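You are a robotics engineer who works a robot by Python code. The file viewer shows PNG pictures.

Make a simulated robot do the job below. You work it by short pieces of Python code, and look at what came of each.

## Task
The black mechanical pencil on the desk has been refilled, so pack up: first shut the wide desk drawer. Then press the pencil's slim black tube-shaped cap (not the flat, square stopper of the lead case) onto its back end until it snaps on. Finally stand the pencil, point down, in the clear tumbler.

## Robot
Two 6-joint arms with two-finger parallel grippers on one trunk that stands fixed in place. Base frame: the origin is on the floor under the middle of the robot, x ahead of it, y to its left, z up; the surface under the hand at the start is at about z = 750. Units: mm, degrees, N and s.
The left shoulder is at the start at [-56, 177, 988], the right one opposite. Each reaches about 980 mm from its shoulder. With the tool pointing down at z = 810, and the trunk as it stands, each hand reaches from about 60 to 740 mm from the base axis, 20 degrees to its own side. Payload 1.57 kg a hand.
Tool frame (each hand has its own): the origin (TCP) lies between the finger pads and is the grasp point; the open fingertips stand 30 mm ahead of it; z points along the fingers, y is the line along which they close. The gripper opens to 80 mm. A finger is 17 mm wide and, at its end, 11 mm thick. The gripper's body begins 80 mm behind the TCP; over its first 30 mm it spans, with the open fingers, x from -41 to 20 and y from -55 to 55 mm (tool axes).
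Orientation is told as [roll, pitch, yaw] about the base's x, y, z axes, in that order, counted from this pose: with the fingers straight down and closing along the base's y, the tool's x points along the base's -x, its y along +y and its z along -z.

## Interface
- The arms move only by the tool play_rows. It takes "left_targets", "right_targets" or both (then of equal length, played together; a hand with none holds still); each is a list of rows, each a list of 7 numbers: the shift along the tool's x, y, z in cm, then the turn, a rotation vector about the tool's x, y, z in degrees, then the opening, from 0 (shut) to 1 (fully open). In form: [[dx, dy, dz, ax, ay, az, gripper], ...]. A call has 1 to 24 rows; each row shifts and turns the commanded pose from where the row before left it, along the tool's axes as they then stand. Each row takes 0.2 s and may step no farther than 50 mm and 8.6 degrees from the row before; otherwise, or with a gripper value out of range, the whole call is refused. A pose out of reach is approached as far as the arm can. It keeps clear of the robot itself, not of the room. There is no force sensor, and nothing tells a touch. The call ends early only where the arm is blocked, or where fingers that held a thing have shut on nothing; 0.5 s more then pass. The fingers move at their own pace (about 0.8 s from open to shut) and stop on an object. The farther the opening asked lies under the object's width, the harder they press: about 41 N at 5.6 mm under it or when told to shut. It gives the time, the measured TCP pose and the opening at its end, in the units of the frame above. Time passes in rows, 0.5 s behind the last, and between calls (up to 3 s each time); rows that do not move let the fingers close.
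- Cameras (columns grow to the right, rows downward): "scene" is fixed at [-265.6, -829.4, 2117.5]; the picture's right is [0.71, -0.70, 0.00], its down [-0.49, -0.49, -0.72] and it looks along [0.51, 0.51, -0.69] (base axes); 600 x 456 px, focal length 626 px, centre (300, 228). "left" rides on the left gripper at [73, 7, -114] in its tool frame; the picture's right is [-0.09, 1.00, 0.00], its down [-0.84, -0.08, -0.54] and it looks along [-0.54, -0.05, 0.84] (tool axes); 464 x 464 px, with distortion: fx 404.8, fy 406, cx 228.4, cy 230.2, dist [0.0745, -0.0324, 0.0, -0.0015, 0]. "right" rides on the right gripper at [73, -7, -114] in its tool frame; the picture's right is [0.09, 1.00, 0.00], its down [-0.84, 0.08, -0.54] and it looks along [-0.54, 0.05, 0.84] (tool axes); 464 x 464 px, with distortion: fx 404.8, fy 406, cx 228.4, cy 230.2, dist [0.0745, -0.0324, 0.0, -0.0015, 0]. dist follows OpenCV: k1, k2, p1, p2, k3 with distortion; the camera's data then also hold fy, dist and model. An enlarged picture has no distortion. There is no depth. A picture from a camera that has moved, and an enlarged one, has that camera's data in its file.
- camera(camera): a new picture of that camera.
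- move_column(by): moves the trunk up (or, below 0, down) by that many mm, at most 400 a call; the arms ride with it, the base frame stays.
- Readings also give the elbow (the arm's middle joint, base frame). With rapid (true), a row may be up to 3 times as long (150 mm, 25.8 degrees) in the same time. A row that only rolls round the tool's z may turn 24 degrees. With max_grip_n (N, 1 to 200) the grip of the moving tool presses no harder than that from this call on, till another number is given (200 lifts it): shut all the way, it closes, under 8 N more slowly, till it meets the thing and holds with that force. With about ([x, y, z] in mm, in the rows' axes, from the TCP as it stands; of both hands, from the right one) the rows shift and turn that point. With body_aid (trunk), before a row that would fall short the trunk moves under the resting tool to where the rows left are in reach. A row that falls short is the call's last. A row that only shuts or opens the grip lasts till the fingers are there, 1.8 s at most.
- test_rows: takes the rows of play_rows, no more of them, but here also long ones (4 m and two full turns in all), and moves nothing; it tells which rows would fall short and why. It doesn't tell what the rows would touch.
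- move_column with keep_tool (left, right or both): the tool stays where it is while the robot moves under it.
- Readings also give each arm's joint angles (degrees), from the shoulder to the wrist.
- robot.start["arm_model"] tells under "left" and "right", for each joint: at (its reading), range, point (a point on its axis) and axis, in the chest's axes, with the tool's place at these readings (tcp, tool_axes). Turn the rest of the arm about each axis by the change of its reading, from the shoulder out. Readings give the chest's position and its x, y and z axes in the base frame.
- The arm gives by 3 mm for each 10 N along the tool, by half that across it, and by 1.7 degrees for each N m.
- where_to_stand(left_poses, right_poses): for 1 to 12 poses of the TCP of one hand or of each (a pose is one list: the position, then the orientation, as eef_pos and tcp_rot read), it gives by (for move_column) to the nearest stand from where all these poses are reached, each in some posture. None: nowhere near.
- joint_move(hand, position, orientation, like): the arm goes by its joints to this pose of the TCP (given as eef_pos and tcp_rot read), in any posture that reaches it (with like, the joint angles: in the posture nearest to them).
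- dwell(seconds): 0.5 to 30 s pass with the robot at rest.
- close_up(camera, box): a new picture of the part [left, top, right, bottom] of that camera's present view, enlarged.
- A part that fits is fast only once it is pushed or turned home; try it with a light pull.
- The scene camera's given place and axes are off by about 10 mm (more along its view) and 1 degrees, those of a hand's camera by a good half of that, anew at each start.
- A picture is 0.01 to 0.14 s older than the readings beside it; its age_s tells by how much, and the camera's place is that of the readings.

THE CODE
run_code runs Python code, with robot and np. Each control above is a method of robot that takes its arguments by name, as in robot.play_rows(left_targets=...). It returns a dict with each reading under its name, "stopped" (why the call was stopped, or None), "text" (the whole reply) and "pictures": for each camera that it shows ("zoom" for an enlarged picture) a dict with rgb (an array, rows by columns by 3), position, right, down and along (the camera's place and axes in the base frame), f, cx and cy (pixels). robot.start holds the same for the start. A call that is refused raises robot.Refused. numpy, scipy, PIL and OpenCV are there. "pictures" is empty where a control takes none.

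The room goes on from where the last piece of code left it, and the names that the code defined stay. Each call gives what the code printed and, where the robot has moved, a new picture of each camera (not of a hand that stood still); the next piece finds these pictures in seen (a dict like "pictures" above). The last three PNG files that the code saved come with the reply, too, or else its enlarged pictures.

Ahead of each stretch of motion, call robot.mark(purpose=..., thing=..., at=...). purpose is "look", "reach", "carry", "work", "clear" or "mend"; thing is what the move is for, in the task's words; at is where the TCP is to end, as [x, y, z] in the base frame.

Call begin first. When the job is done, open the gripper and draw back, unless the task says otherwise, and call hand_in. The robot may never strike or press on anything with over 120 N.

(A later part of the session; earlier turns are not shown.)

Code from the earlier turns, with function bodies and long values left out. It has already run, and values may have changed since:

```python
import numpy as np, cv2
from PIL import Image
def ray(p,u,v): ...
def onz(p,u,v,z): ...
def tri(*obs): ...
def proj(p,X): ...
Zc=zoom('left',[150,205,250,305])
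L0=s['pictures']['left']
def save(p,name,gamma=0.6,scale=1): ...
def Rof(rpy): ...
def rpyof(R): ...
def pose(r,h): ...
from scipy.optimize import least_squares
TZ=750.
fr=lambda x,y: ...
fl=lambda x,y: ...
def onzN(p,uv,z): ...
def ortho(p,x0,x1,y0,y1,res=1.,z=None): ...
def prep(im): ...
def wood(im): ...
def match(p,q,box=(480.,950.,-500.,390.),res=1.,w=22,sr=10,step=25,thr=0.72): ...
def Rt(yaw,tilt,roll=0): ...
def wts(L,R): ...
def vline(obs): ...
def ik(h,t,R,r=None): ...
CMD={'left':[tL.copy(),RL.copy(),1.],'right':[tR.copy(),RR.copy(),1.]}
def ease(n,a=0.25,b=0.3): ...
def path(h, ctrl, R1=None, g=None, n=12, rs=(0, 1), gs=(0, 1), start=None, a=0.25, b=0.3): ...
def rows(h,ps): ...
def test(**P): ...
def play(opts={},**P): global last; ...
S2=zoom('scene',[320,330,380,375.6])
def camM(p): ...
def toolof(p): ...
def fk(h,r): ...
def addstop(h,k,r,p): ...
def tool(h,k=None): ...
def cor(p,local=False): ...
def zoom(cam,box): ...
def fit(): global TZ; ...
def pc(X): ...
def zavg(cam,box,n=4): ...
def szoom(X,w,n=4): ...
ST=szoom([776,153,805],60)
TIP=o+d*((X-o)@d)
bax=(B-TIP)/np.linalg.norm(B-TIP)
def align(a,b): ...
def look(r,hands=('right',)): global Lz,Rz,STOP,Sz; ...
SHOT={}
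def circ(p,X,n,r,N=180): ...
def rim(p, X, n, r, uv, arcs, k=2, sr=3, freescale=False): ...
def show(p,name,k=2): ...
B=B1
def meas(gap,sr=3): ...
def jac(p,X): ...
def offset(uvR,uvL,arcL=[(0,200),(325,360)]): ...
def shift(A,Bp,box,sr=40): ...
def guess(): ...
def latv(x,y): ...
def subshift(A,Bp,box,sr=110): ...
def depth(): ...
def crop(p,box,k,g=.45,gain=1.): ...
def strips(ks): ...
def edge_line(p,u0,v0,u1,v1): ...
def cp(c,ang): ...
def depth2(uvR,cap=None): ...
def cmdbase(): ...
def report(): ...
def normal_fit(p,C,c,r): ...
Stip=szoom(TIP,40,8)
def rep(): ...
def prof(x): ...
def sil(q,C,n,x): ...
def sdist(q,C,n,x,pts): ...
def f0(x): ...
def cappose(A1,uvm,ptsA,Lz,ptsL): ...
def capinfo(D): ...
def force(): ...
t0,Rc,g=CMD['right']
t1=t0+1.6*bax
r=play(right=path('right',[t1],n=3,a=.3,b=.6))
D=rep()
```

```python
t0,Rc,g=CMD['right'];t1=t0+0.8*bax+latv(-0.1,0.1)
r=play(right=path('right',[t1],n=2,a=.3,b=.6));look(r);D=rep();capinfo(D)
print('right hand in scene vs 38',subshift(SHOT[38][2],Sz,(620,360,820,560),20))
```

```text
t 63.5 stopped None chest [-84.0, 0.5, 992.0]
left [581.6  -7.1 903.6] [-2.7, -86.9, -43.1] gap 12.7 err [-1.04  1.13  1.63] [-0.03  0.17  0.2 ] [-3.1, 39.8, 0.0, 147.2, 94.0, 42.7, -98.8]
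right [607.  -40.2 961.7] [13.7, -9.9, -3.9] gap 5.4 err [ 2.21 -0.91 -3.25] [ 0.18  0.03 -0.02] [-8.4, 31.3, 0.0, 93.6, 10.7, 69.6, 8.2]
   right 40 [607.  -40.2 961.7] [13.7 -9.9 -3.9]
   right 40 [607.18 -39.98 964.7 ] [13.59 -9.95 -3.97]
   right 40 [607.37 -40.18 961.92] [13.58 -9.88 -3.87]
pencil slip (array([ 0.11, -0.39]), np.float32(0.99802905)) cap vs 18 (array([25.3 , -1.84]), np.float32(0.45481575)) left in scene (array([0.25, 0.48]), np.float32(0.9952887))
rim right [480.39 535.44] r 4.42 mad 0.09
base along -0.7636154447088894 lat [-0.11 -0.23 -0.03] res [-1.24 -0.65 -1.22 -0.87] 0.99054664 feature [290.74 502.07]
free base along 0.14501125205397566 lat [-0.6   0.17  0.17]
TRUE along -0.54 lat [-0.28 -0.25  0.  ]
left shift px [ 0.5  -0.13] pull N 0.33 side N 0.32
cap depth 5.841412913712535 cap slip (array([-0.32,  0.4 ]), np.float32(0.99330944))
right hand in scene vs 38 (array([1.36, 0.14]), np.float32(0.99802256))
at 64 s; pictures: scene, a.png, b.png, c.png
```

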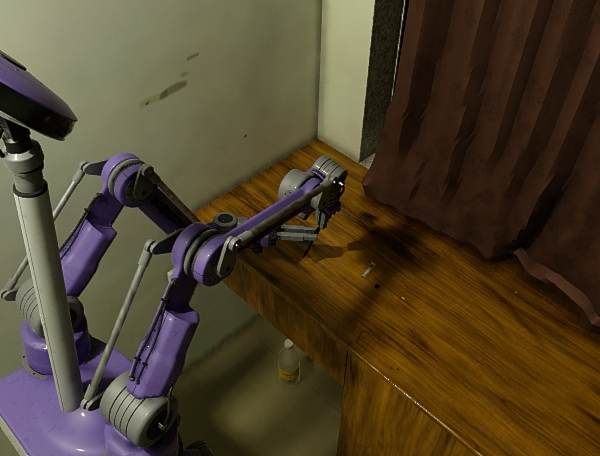

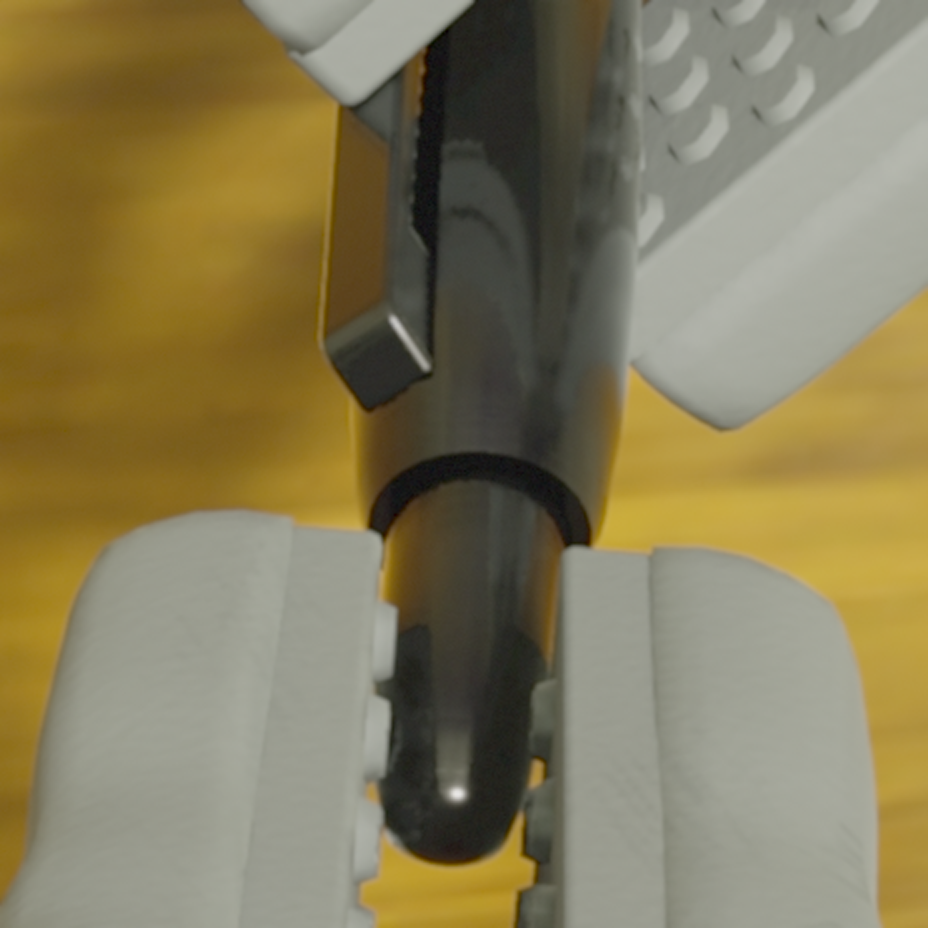

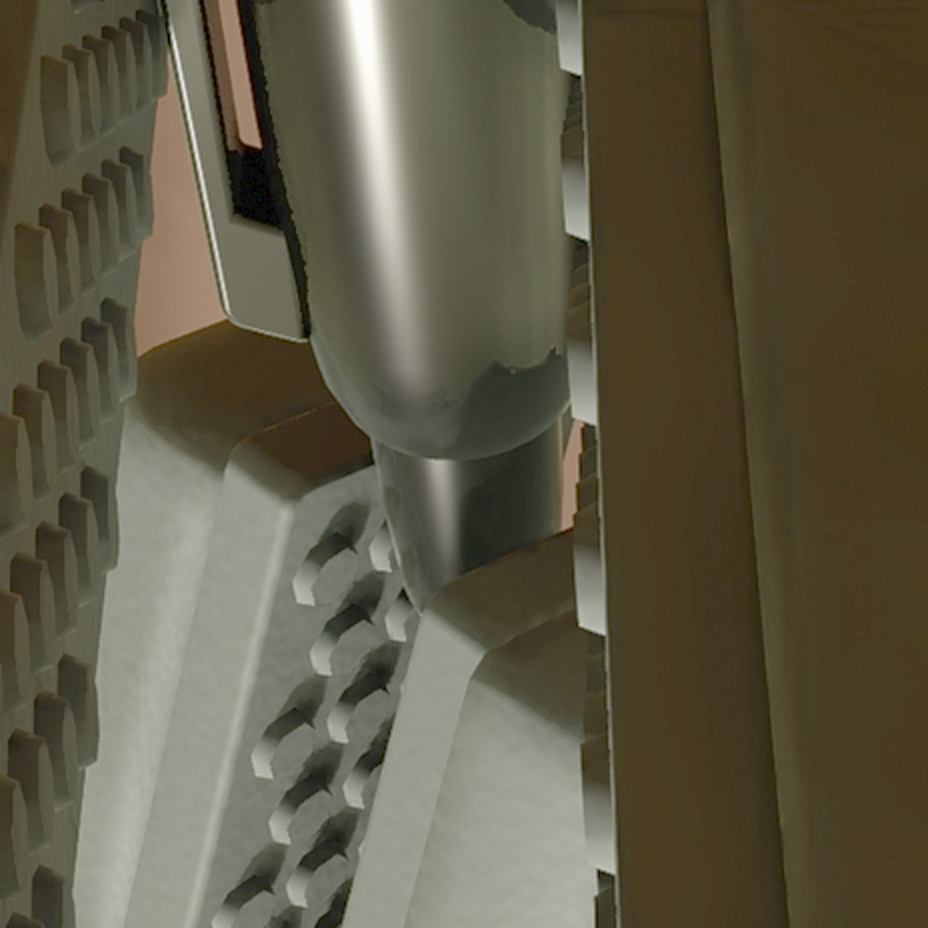

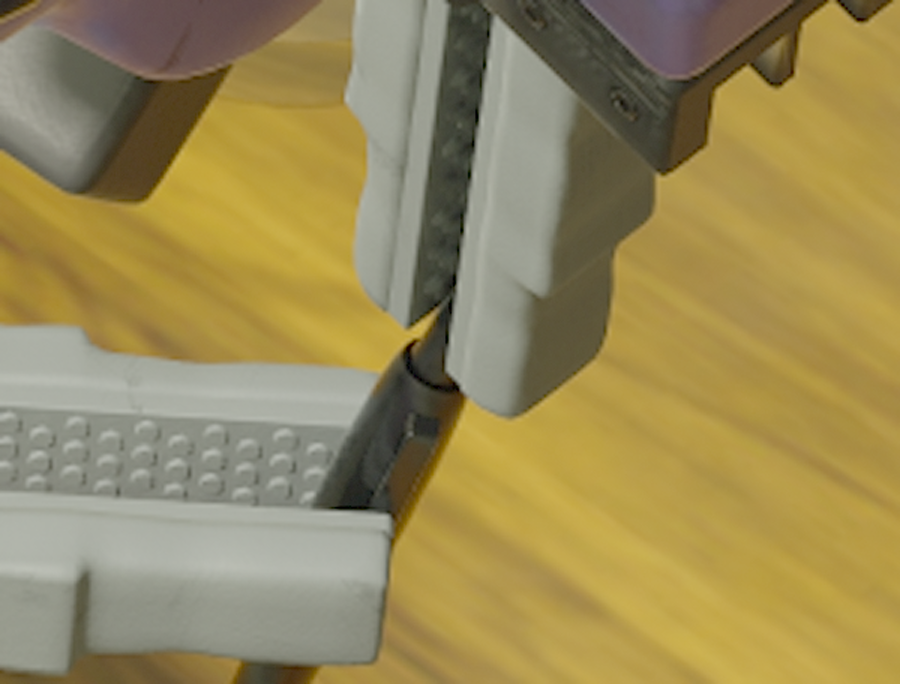

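```python
t0,Rc,g=CMD['right'];t1=t0+0.6*bax
r=play(right=[[t1,Rc,g]]);look(r);D=rep();capinfo(D)
print('right hand in scene vs 38',subshift(SHOT[38][2],Sz,(620,360,820,560),20))
```

```text
t 63.9 stopped None chest [-84.0, 0.5, 992.0]
left [582.3  -7.3 902.9] [-2.9, -87.0, -42.9] gap 12.7 err [-0.34  0.93  0.93] [-0.11  0.11  0.2 ] [-3.2, 39.8, 0.0, 147.2, 94.2, 42.7, -98.9]
right [606.8 -42.6 962.6] [13.8, -9.8, -3.9] gap 5.4 err [ 1.88 -3.17 -2.92] [ 0.29  0.12 -0.  ] [-8.3, 31.4, 0.0, 93.4, 10.8, 69.7, 8.1]
   right 41 [606.8 -42.6 962.6] [13.8 -9.8 -3.9]
   right 41 [606.08 -40.95 964.04] [13.63 -9.84 -3.95]
   right 41 [607.87 -40.92 962.59] [13.63 -9.78 -3.88]
pencil slip (array([ 0.12, -0.42]), np.float32(0.9979361)) cap vs 18 (array([25.25, 33.68]), np.float32(0.4732053)) left in scene (array([ 1.8 , -1.35]), np.float32(0.9931821))
rim right [480.19 534.56] r 4.42 mad 0.1
base along -0.7405097365123908 lat [-0.09 -0.24 -0.04] res [-1.1  -0.57 -1.08 -0.77] 0.99036497 feature [290.85 501.83]
free base along 0.7450112520540021 lat [-0.6   0.17  0.17]
TRUE along -0.52 lat [-0.26 -0.26 -0.  ]
left shift px [ 2.14 -2.04] pull N 3.63 side N 0.64
cap depth 5.818307205516036 cap slip (array([-0.29,  0.37]), np.float32(0.99353206))
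right hand in scene vs 38 (array([ 2.88, -2.28]), np.float32(0.9977775))
at 64 s; pictures: scene, a.png, b.png, c.png
```

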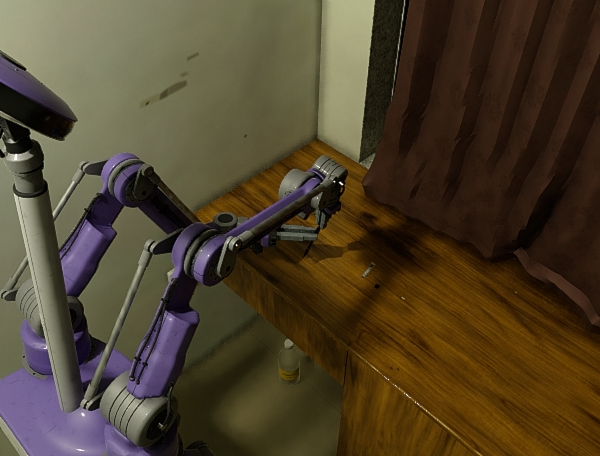

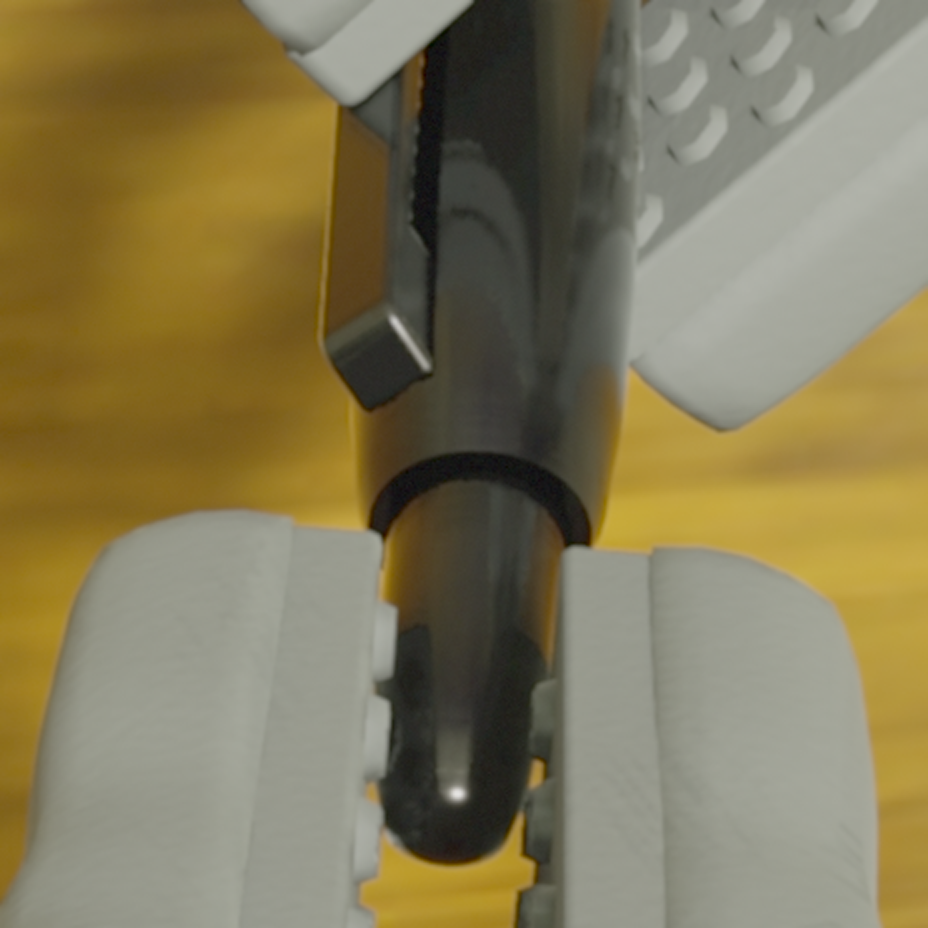

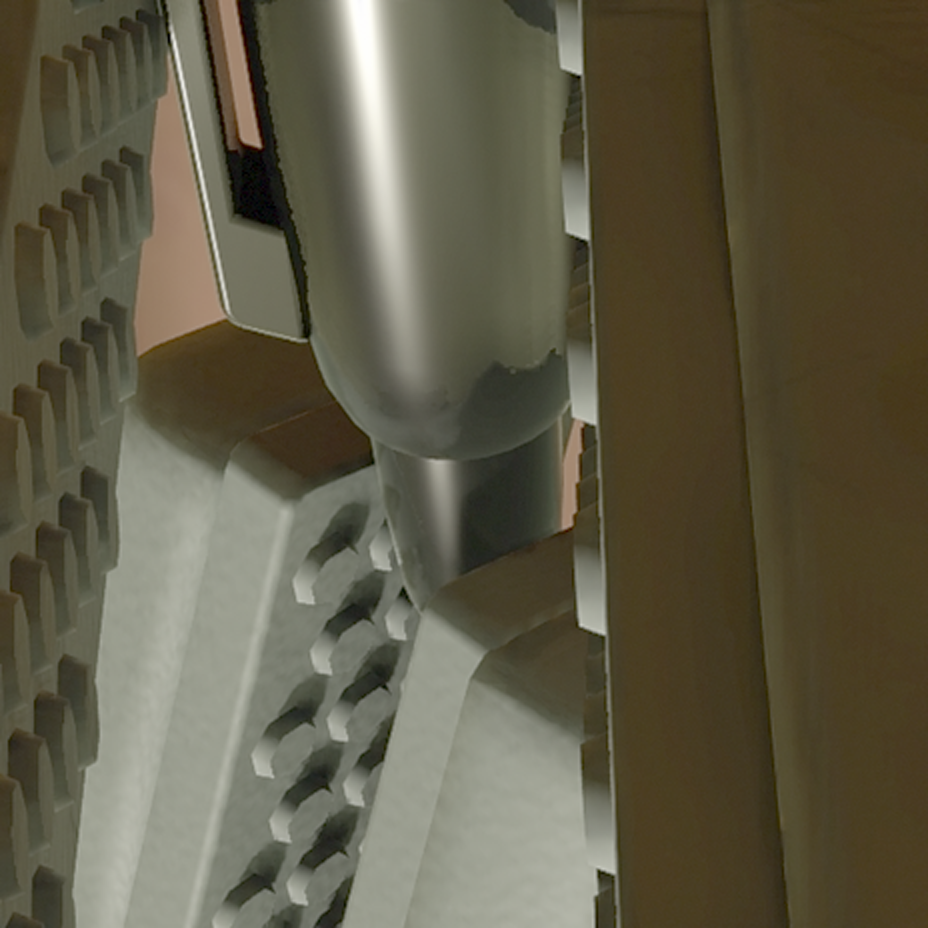

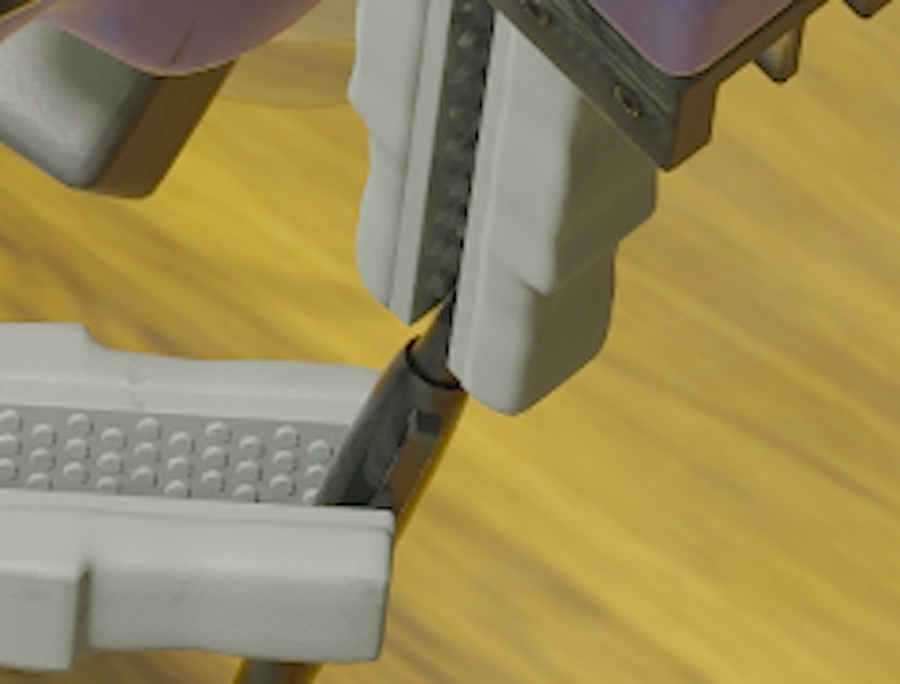

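```python
t0,Rc,g=CMD['right'];tE=np.array([600,-150,1030.])
PR=[[t0,Rc,0.3]];PR+=path('right',[t0+65*bax,tE],Rof([8,-10,-2]),g=0.6,n=8,rs=(.3,1),gs=(.3,1),start=PR[0])
test(right=PR)
robot.mark(purpose='clear',thing='slim black tube-shaped cap',at=[float(v) for v in tE])
r=play(right=PR);look(r)
def ft(x):
    c=x[:2];o=[]
    for p,pts in((ST,np.array([(266,185),(656,180),(455,50),(465,309),(300,103),(620,107),(300,258),(615,268)])/1.5),(Zc,[(225,208),(228,429),(88,312),(370,320)])):
        o+=[np.linalg.norm(onz(cor(p),u,v,x[2])[:2]-c)-x[3] for u,v in pts]
    o+=[np.linalg.norm(onz(cor(ST),u/1.5,v/1.5,x[4])[:2]-c)-x[5] for u,v in((300,470),(606,470),(450,574),(575,415),(515,562),(325,527))]
    return o
o=least_squares(ft,[776,153,850,40,770,31]);TB=o.x;print(TB,o.fun)
print('wall',[onz(cor(L0),u,v,z) for u,v,z in((397,0,TZ),(355,349,TZ))])
```

```text
right max step 21.81817541480685 1.22899103420993
 min [ -0.  27.  83.   8.  70.  -1. 564.] max [  9.  31.  93.  11.  72.   8. 587.] end [ -0.  27.  83.   8.  72.  -1. 584.]
every row is in reach
t 66.8 stopped None chest [-84.0, 0.5, 992.0]
left [582.   -7.  902.4] [-2.4, -87.0, -43.6] gap 12.7 err [-0.64  1.23  0.43] [-0.09  0.09  0.  ] [-3.1, 39.8, 0.0, 147.3, 94.1, 42.8, -98.9]
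right [ 602.3 -151.3 1029.9] [7.9, -9.8, -2.3] gap 48.9 err [ 2.3 -1.3 -0.1] [-0.09  0.2  -0.32] [0.3, 28.1, 0.0, 82.6, 8.0, 71.8, -0.5]
   right 42 [ 602.3 -151.3 1029.9] [ 7.9 -9.8 -2.3]
   right 42 [ 602.55 -150.71 1030.02] [ 7.97 -9.79 -2.42]
   right 42 [ 603.38 -150.39 1029.07] [ 7.9  -9.74 -2.31]
[776.98 152.78 849.86  40.11 769.02  31.86] [-0.37 -0.18  0.26 -0.86  0.01  0.19  0.75  0.6   0.3  -0.28 -0.17 -0.25
 -0.23  0.86  0.23 -0.45 -0.67  0.26]
wall [array([492.85, 396.09, 758.45]), array([1044.71,  399.46,  758.45])]
at 67 s; pictures: scene, right, a.png, b.png, c.png
```

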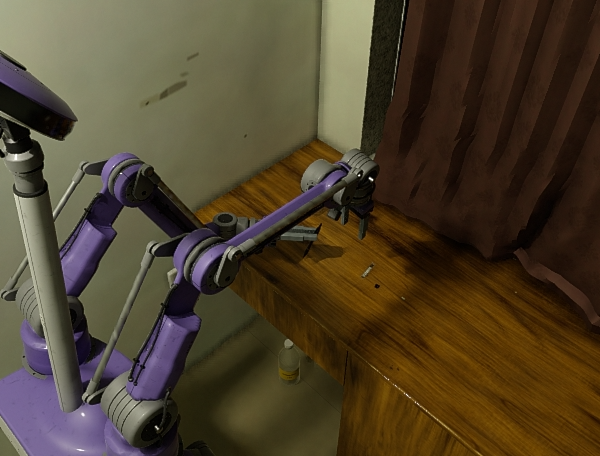

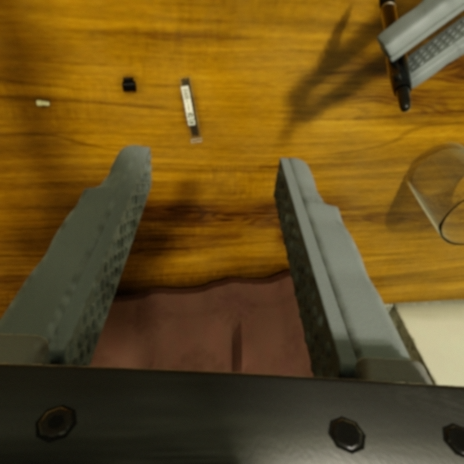

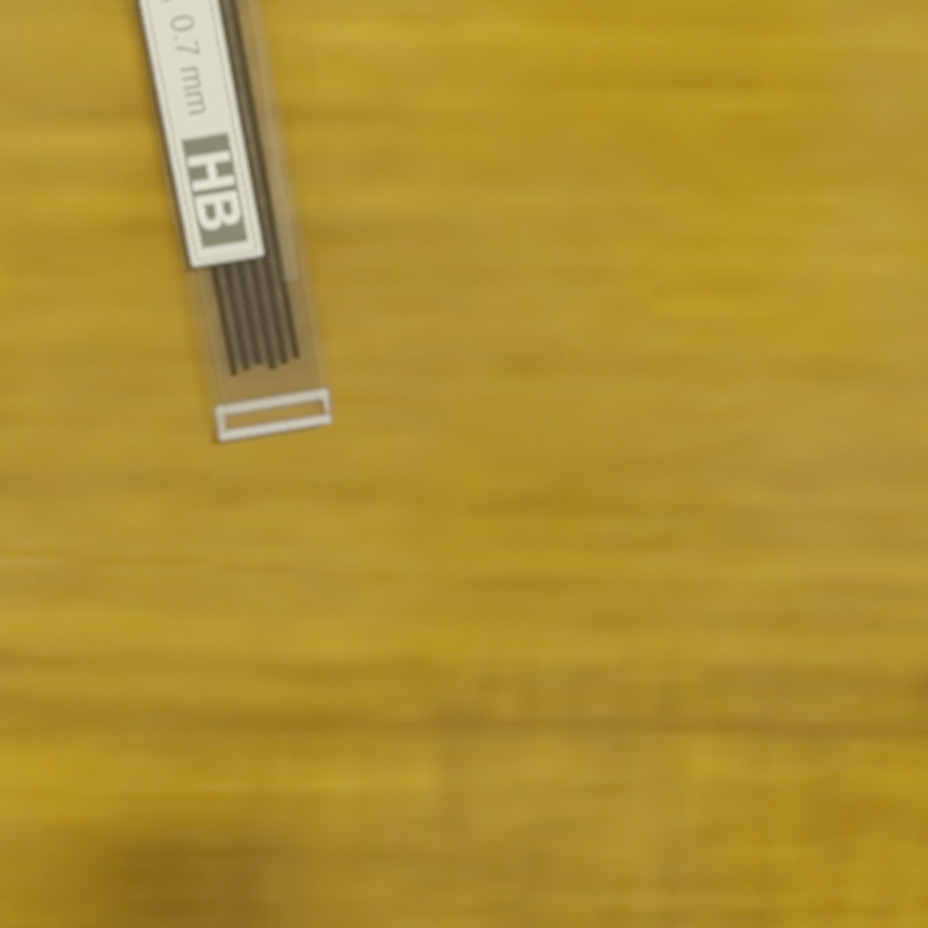

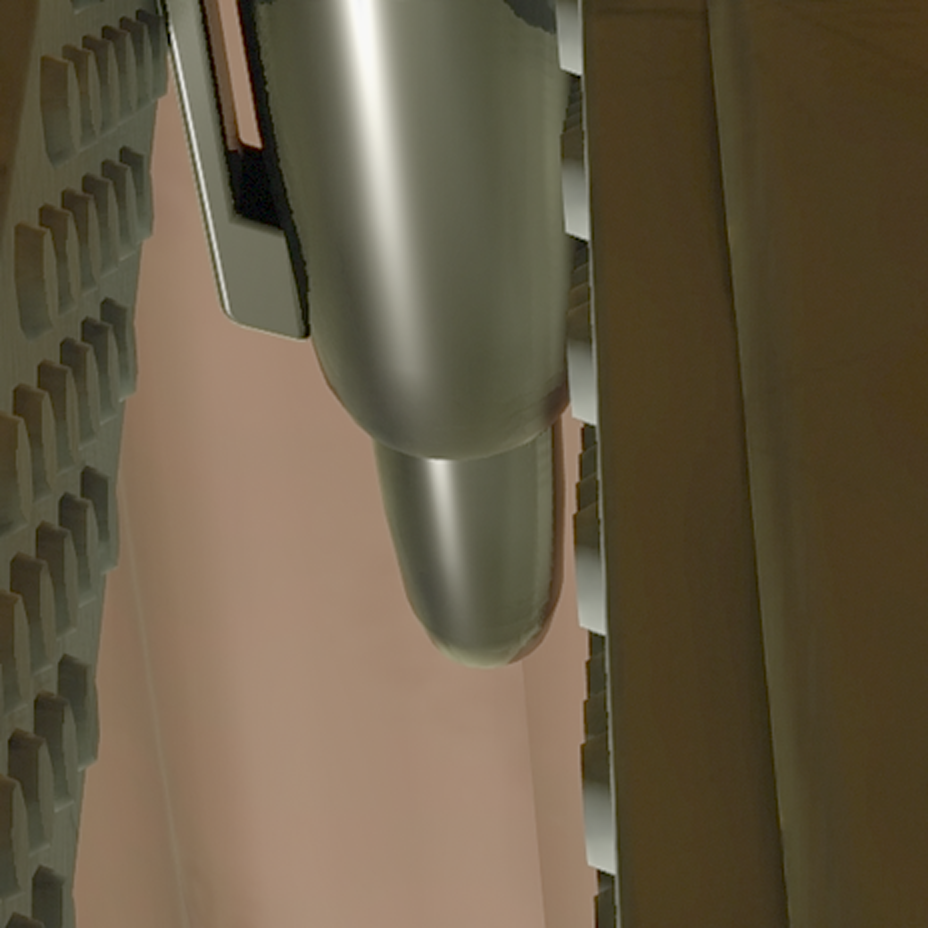

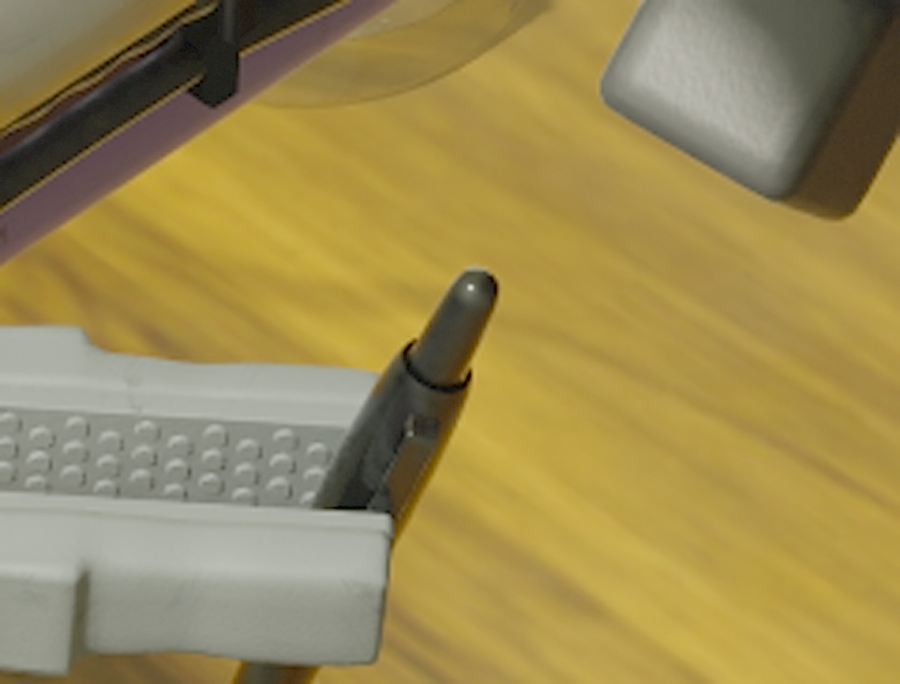

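```python
Stip2=szoom(TIP,40,8)
Image.fromarray(np.hstack([crop(Stip,(240,140,380,280),5),crop(Stip2,(240,140,380,280),5)])).save('a.png')
tl,Rl=tool('left',6);tipL=Rl.T@(B-137.3*bax-tl);axL=Rl.T@bax;offL=np.array([0.6,-0.3,0.6]);print(tipL,axL,tl-CMD['left'][0])
RF=Rt(-32,81);a=RF@axL;hd=np.r_[a[:2]/np.linalg.norm(a[:2]),0];print('lean',np.degrees(np.arccos(a[2])))
tipF=np.array([TB[0],TB[1],TB[4]+1.5])-24*hd;TF=tipF-RF@tipL-offL;print(TF,ik('left',TF,RF),'wrist',TF-220*RF[:,2])
for X in((8.5,0,30),(9,0,-30),(20,0,-80),(95,0,-110),(73,7,-100)):
    P=TF+offL+RF@X;print(X,'z',P[2].round(1),'r',np.linalg.norm(P[:2]-TB[:2]).round(1))
t0=CMD['left'][0]
PL=path('left',[t0+[35,45,90],TF+[-50,-45,170],TF+[0,0,170]+30*hd,TF+[0,0,120]+25*hd,TF+[0,0,60]+12*hd,TF],RF,n=22,rs=(0,.6),a=.2,b=.6)
for t,R,_ in PL:
    pts=t+offL+R@tipL+np.linspace(0,137,138)[:,None]*(R@axL);rr=np.linalg.norm(pts[:,:2]-TB[:2],axis=1)
    wall=34+(39-34)*np.clip((pts[:,2]-769)/81,0,1);d=np.hypot(rr-wall,np.maximum(pts[:,2]-850,0))
    print(pts[0],'r',rr[0].round(1),'clear',d.min().round(1),ik('left',t,R))
test(left=PL)
```

```text
[103.47   2.4   -0.63] [-0.97 -0.01  0.26] [-0.27  0.26  0.4 ]
lean 24.125222366294317
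[769.27 155.26 872.02] [  8.  57. 124. -87.  40.  92. 551.] wrist [585.   270.41 906.43]
(8.5, 0, 30) z 859.5 r 21.2
(9, 0, -30) z 868.4 r 38.3
(20, 0, -80) z 865.4 r 89.4
(95, 0, -110) z 796.0 r 130.7
(73, 7, -100) z 816.2 r 117.5
[582.16  -0.43 803.17] r 247.8 clear 208.1 [ -3.  39. 147. -94.  43.  99. 391.]
[586.68   5.81 814.  ] r 240.4 clear 200.5 [ -3.  37. 145. -94.  42.  99. 392.]
[594.96  15.8  829.5 ] r 227.8 clear 187.8 [ -2.  35. 142. -93.  42.  98. 397.]
[606.93  28.53 846.76] r 210.6 clear 171.1 [ -1.  33. 138. -92.  41.  97. 405.]
[621.43  42.41 863.14] r 190.7 clear 152.3 [  0.  32. 134. -92.  41.  97. 417.]
[637.52  56.53 877.63] r 169.4 clear 133.3 [  1.  31. 130. -91.  40.  96. 432.]
[654.95  70.79 890.16] r 147.0 clear 115.2 [  2.  31. 126. -90.  40.  95. 448.]
[673.55  85.13 900.56] r 123.6 clear 98.5 [  3.  32. 122. -89.  39.  94. 466.]
[693.23  99.51 908.38] r 99.3 clear 83.9 [  4.  33. 119. -89.  38.  94. 486.]
[713.73 113.88 912.67] r 74.3 clear 71.9 [  5.  35. 115. -88.  38.  93. 506.]
[734.19 127.92 911.48] r 49.5 clear 62.4 [  5.  38. 113. -87.  37.  92. 525.]
[753.01 140.27 901.47] r 27.0 clear 52.8 [  6.  42. 111. -87.  38.  92. 544.]
[764.06 149.1  882.76] r 13.4 clear 41.6 [  7.  45. 111. -87.  38.  92. 554.]
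[767.48 154.31 861.51] r 9.6 clear 31.6 [  7.  48. 113. -87.  39.  92. 557.]
[767.11 157.59 841.4 ] r 11.0 clear 27.5 [  8.  50. 115. -87.  39.  92. 556.]
[765.26 159.94 823.34] r 13.7 clear 23.6 [  8.  52. 117. -87.  39.  92. 555.]
[763.02 161.78 807.66] r 16.6 clear 19.8 [  8.  53. 119. -87.  39.  92. 553.]
[760.92 163.25 794.54] r 19.2 clear 16.4 [  8.  54. 121. -87.  40.  92. 552.]
[759.18 164.41 784.14] r 21.3 clear 13.7 [  8.  55. 122. -87.  40.  92. 552.]
[757.91 165.24 776.61] r 22.8 clear 11.7 [  8.  56. 123. -87.  40.  92. 551.]
[757.15 165.74 772.05] r 23.7 clear 10.5 [  8.  57. 123. -87.  40.  92. 551.]
[756.89 165.9  770.52] r 24.0 clear 10.1 [  8.  57. 124. -87.  40.  92. 551.]
left max step 26.207219963115396 1.6261978087736961
 min [ -3.  31. 111. -94.  37.  92. 391.] max [  8.  57. 147. -87.  43.  99. 557.] end [  8.  57. 124. -87.  40.  92. 551.]
every row is in reach
at 67 s; pictures: scene, a.png
```

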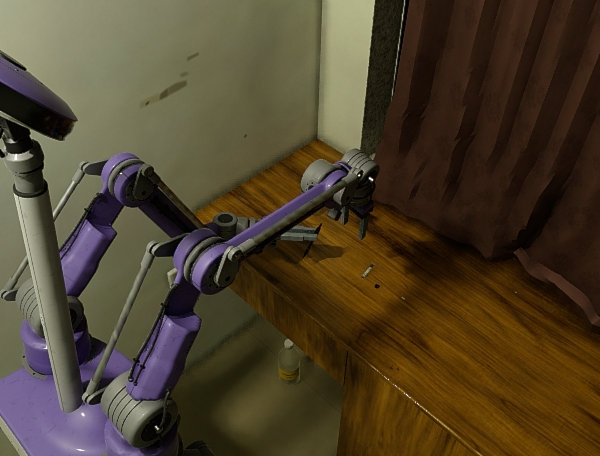

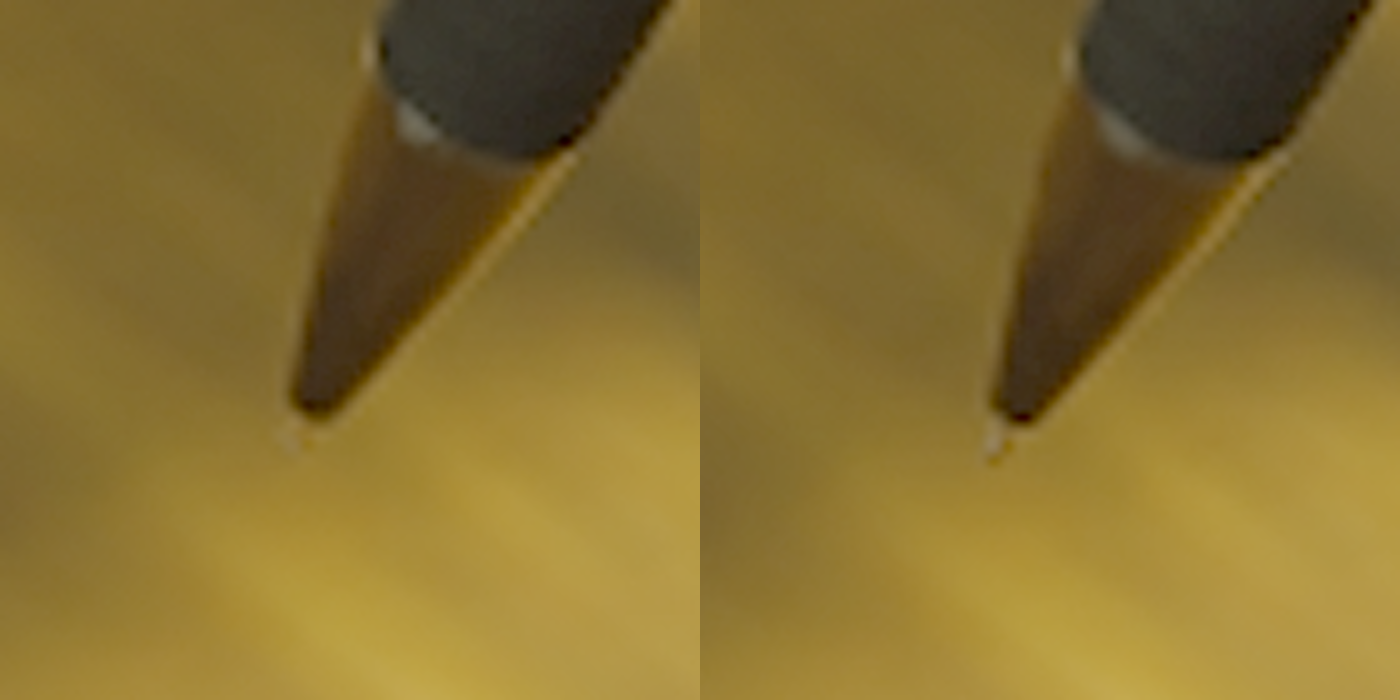

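```python
RF=Rt(-32,84);a=RF@axL;hd=np.r_[a[:2]/np.linalg.norm(a[:2]),0]
tipF=np.array([TB[0],TB[1],TB[4]+2.0])-4*hd;TF=tipF-RF@tipL-offL
t0=CMD['left'][0]
PL=path('left',[t0+[40,45,85],TF+[-55,-40,150],TF+[0,0,150]+8*hd,TF+[0,0,110]+3*hd,TF+[0,0,55]-2*hd,TF],RF,n=20,rs=(0,.6),a=.2,b=.6)
cl=[]
for t,R,_ in PL:
    pts=t+offL+R@tipL+np.linspace(0,137,138)[:,None]*(R@axL);rr=np.linalg.norm(pts[:,:2]-TB[:2],axis=1)
    wall=32+(37.8-32)*np.clip((pts[:,2]-769)/81,0,1);cl.append(np.hypot(rr-wall,np.maximum(pts[:,2]-850,0)).min())
print(np.array(cl),[(TF+offL+RF@X)[2] for X in((8.5,0,30),(20,0,-80),(95,0,-110))])
assert min(cl)>9.5
test(left=PL)
robot.mark(purpose='carry',thing='black mechanical pencil',at=[float(v) for v in TF.round()])
r=play(left=PL)
p=zoom('left',[0,0,464,464]);addstop('left',43,r,p);p['st']=43;L43=p
t,R=tool('left');print('tip',t+R@tipL)
R43=zavg('right',[374,140,464,230],6);S43=szoom([777,153,830],60)
save(R43,'a.png',gamma=.5,scale=2);save(L43,'b.png',gamma=.5,scale=2);save(S43,'c.png',gamma=.5,scale=1.5)
print(2*proj(cor(R43),t+R@tipL))
```

```text
[208.66 199.17 183.67 163.88 142.36 120.72  99.85  80.45  63.61  50.74
  41.77  34.81  32.5   32.31  26.19  20.91  16.56  13.28  11.22  10.53] [np.float64(862.2672081157276), np.float64(862.3283372784343), np.float64(790.8750490238434)]
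left max step 27.20908796164936 1.6819734213754525
 min [ -3.  33. 114. -94.  37.  96. 391.] max [  8.  59. 147. -92.  43.  99. 562.] end [  7.  59. 123. -92.  39.  96. 562.]
every row is in reach
t 71.1 stopped None chest [-84.4, 0.3, 992.1]
left [781.4 149.1 874.3] [-0.8, -84.2, -31.3] gap 12.7 err [-0.07  1.92  1.04] [-0.17 -0.13 -0.1 ] [7.6, 59.7, 0.0, 122.4, 92.0, 39.4, -95.8]
right [ 601.8 -151.3 1030.1] [7.9, -9.8, -2.3] gap 48.9 err [ 1.8 -1.3  0.1] [-0.09  0.2  -0.32] [0.3, 28.1, 0.0, 82.6, 8.0, 71.8, -0.5]
   left 43 [781.4 149.1 874.3] [ -0.8 -84.2 -31.3]
   left 43 [780.85 148.07 873.84] [  0.63 -84.17 -32.52]
   left 43 [782.54 148.84 873.58] [ -1.3  -84.19 -30.65]
tip [773.4  156.51 771.03]
[728.36 322.51]
at 71 s; pictures: scene, left, a.png, b.png, c.png
```

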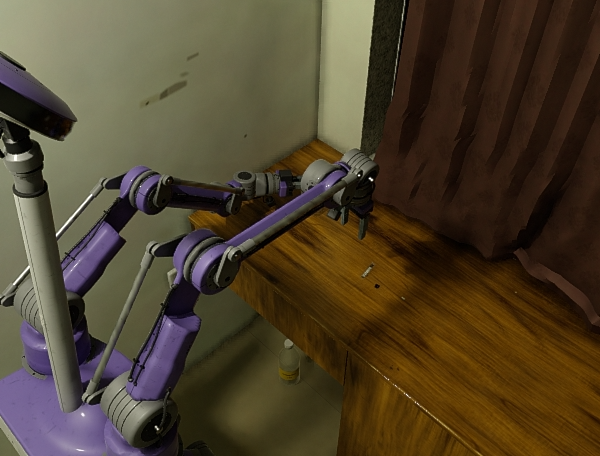

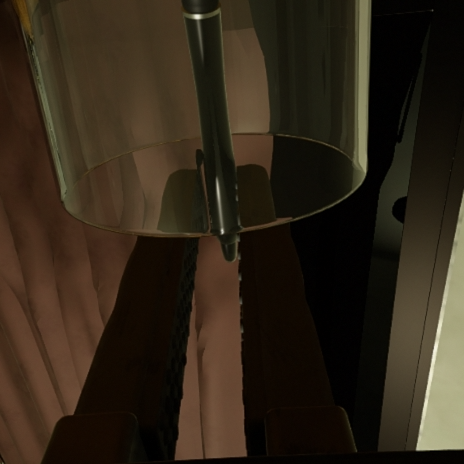

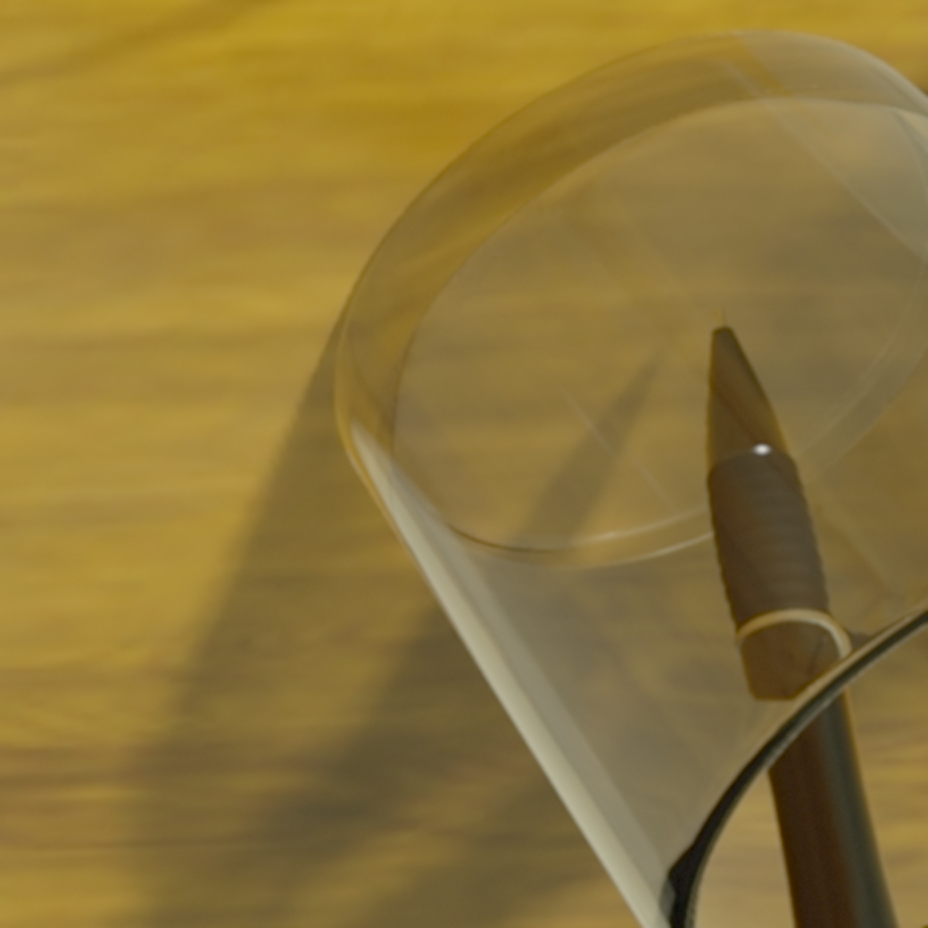

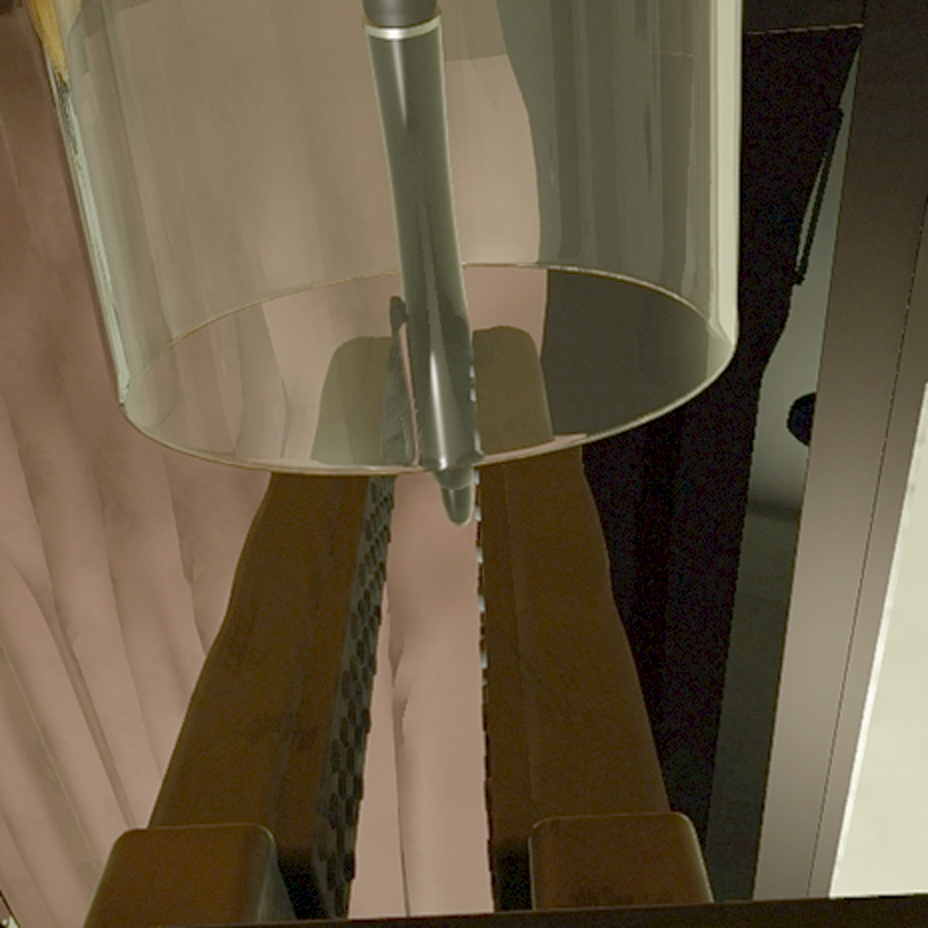

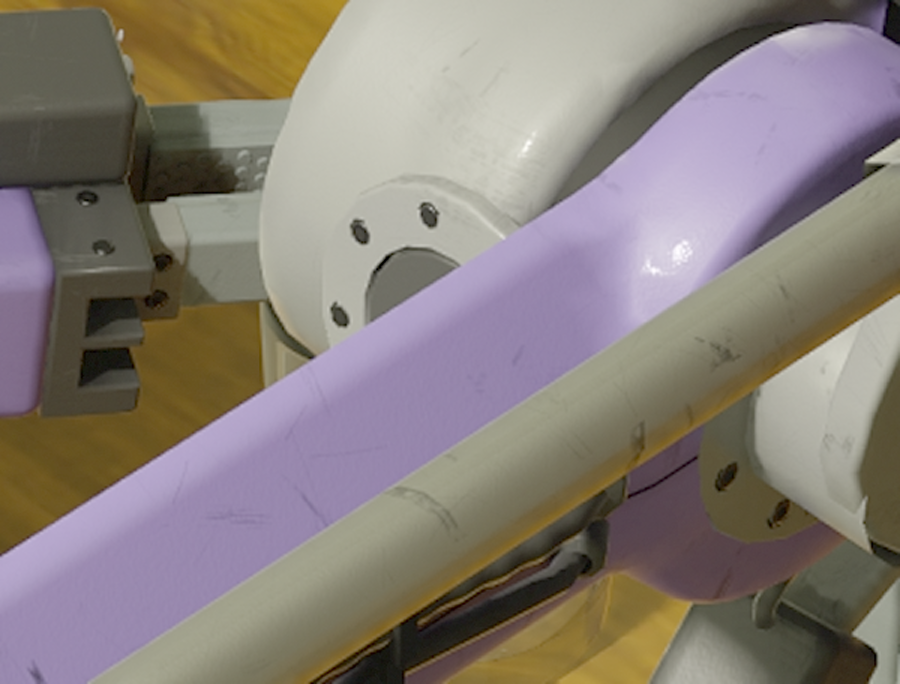

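```python
t0,Rc,g=CMD['left'];tE=t0+[-110,55,55]
PL=[[t0,Rc,0.4]];PL+=path('left',[t0-55*Rc[:,2]+[0,0,15],tE],Rt(-28,62),g=0.7,n=9,rs=(.2,1),gs=(.3,1),start=PL[0])
test(left=PL)
robot.mark(purpose='clear',thing='black mechanical pencil',at=[float(v) for v in tE.round()])
r=play(left=PL)
p=zavg('left',[0,0,464,464],4);addstop('left',44,r,p);p['st']=44;L44=p
R44=zavg('right',[344,135,464,255],6)
save(R44,'a.png',gamma=.5,scale=2);save(L44['rgb'][::-1,::-1],'b.png',gamma=.5,scale=2)
```

```text
left max step 18.73349850973872 3.8805421100062185
 min [  7.  33. 121. -92.  39.  70. 471.] max [ 12.  59. 126. -59.  43.  96. 563.] end [ 12.  33. 121. -59.  43.  70. 471.]
every row is in reach
t 74.0 stopped None chest [-84.0, 0.5, 992.0]
left [671.3 201.9 927.2] [-0.1, -61.9, -27.8] gap 54.9 err [-0.17 -0.28 -1.06] [0.01 0.11 0.11] [12.1, 32.7, 0.0, 121.6, 58.8, 42.8, -70.2]
right [ 602.3 -151.1 1029.9] [7.9, -9.8, -2.3] gap 48.9 err [ 2.3 -1.1 -0.1] [-0.09  0.2  -0.32] [0.3, 28.1, 0.0, 82.5, 8.0, 71.8, -0.5]
   left 44 [671.3 201.9 927.2] [ -0.1 -61.9 -27.8]
   left 44 [670.93 202.37 926.36] [  0.32 -61.89 -28.22]
   left 44 [672.11 202.31 926.75] [ -0.04 -61.95 -27.96]
at 74 s; pictures: scene, left, a.png, b.png
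```

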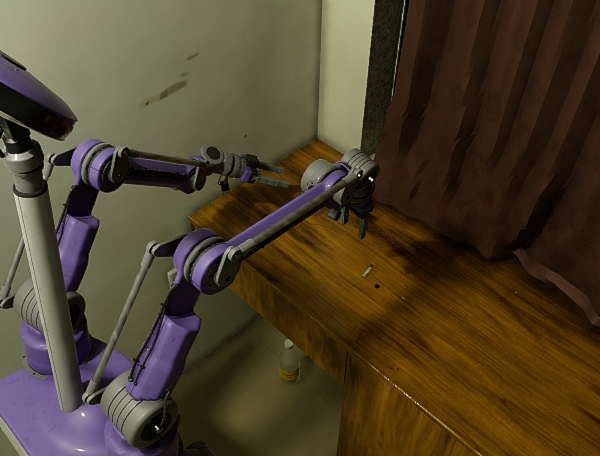

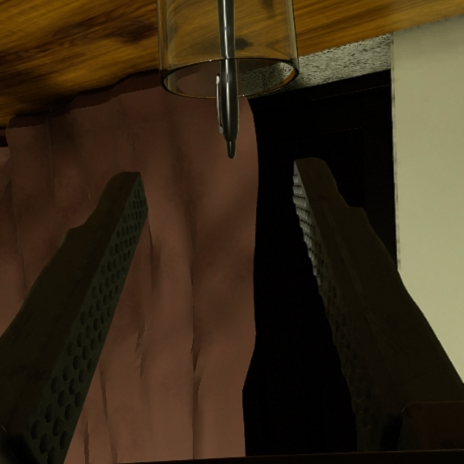

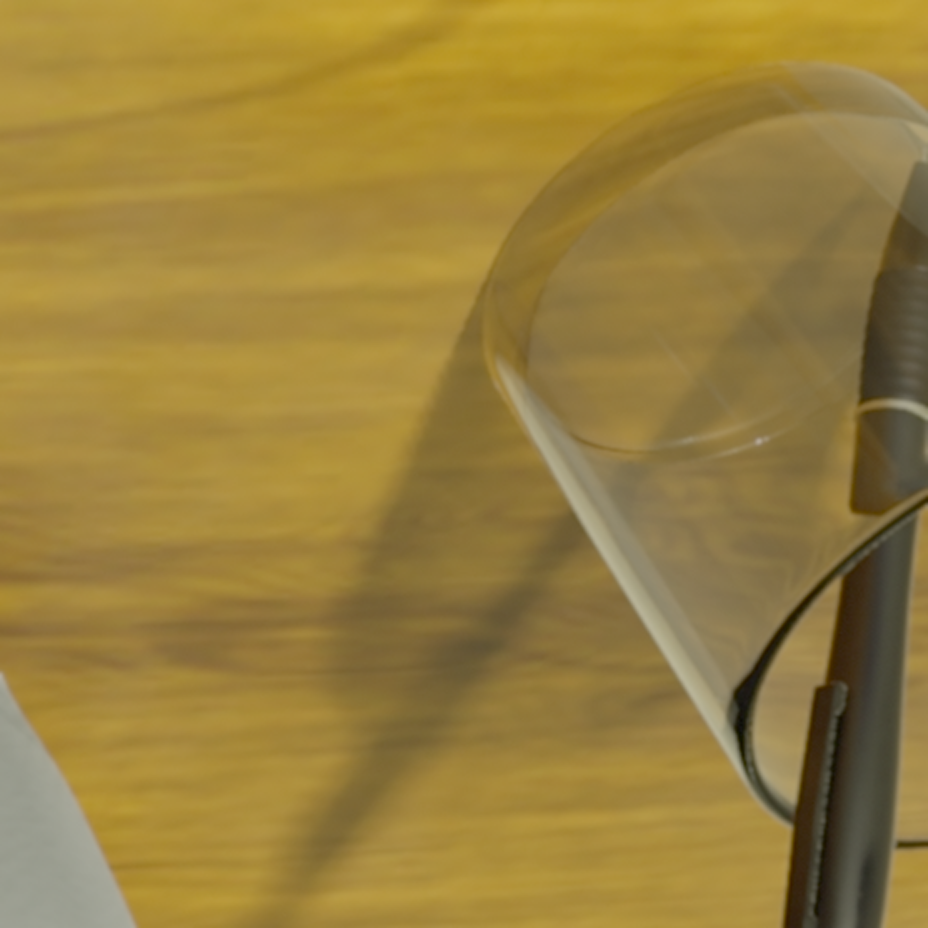

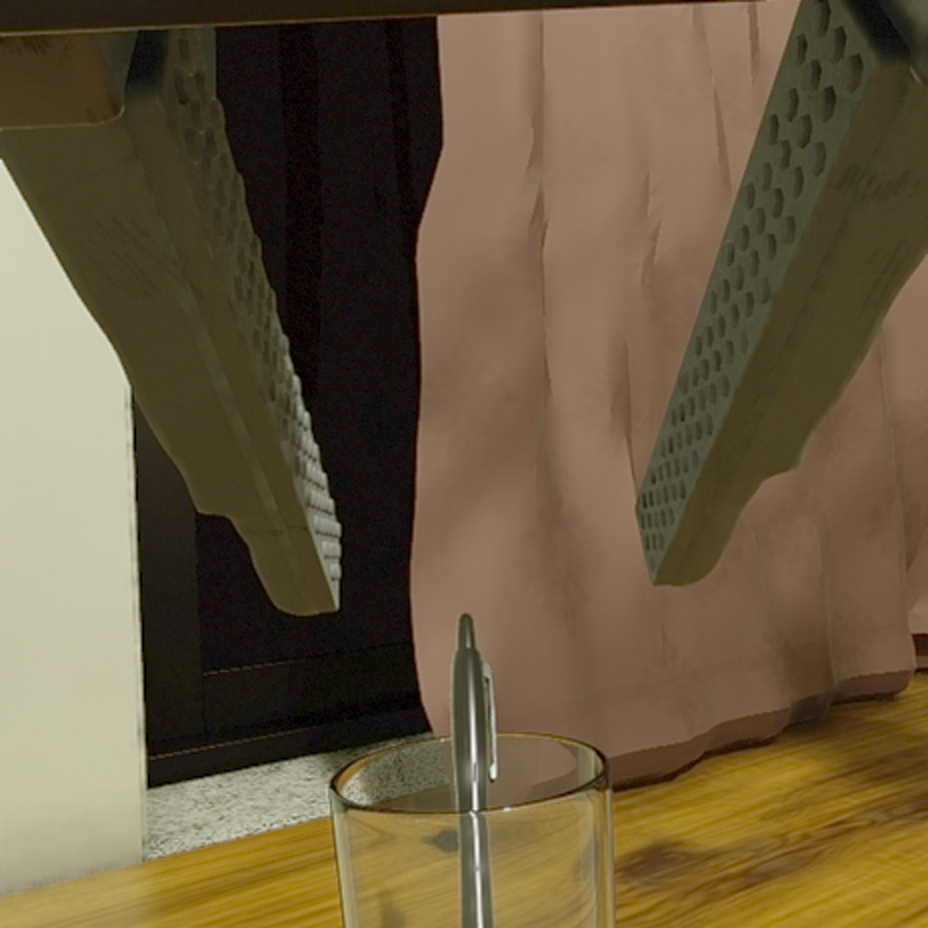

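```python
Ra=zavg('right',[387,235,464,312],6)
r=robot.dwell(seconds=1.0)
Rb=zavg('right',[387,235,464,312],6);Lb=zavg('left',[190,95,267,172],6)
print('change',np.abs(Ra['rgb']/Ra['rgb'].mean()-Rb['rgb']/Rb['rgb'].mean()).mean())
Image.fromarray(np.hstack([crop(Rb,(0,0,464,464),1.5),crop(Lb,(0,0,464,464),1.5)])).save('a.png')
Sf=zoom('scene',[180,210,430,400]);save(Sf,'b.png',scale=1.5)
S2b=zoom('scene',[320,330,380,375.6]);Image.fromarray(np.hstack([crop(S2,(180,150,380,456),2,.6),crop(S2b,(180,150,380,456),2,.6)])).save('c.png')
```

```text
change 0.0063751377
at 75 s; pictures: scene, a.png, b.png, c.png
```

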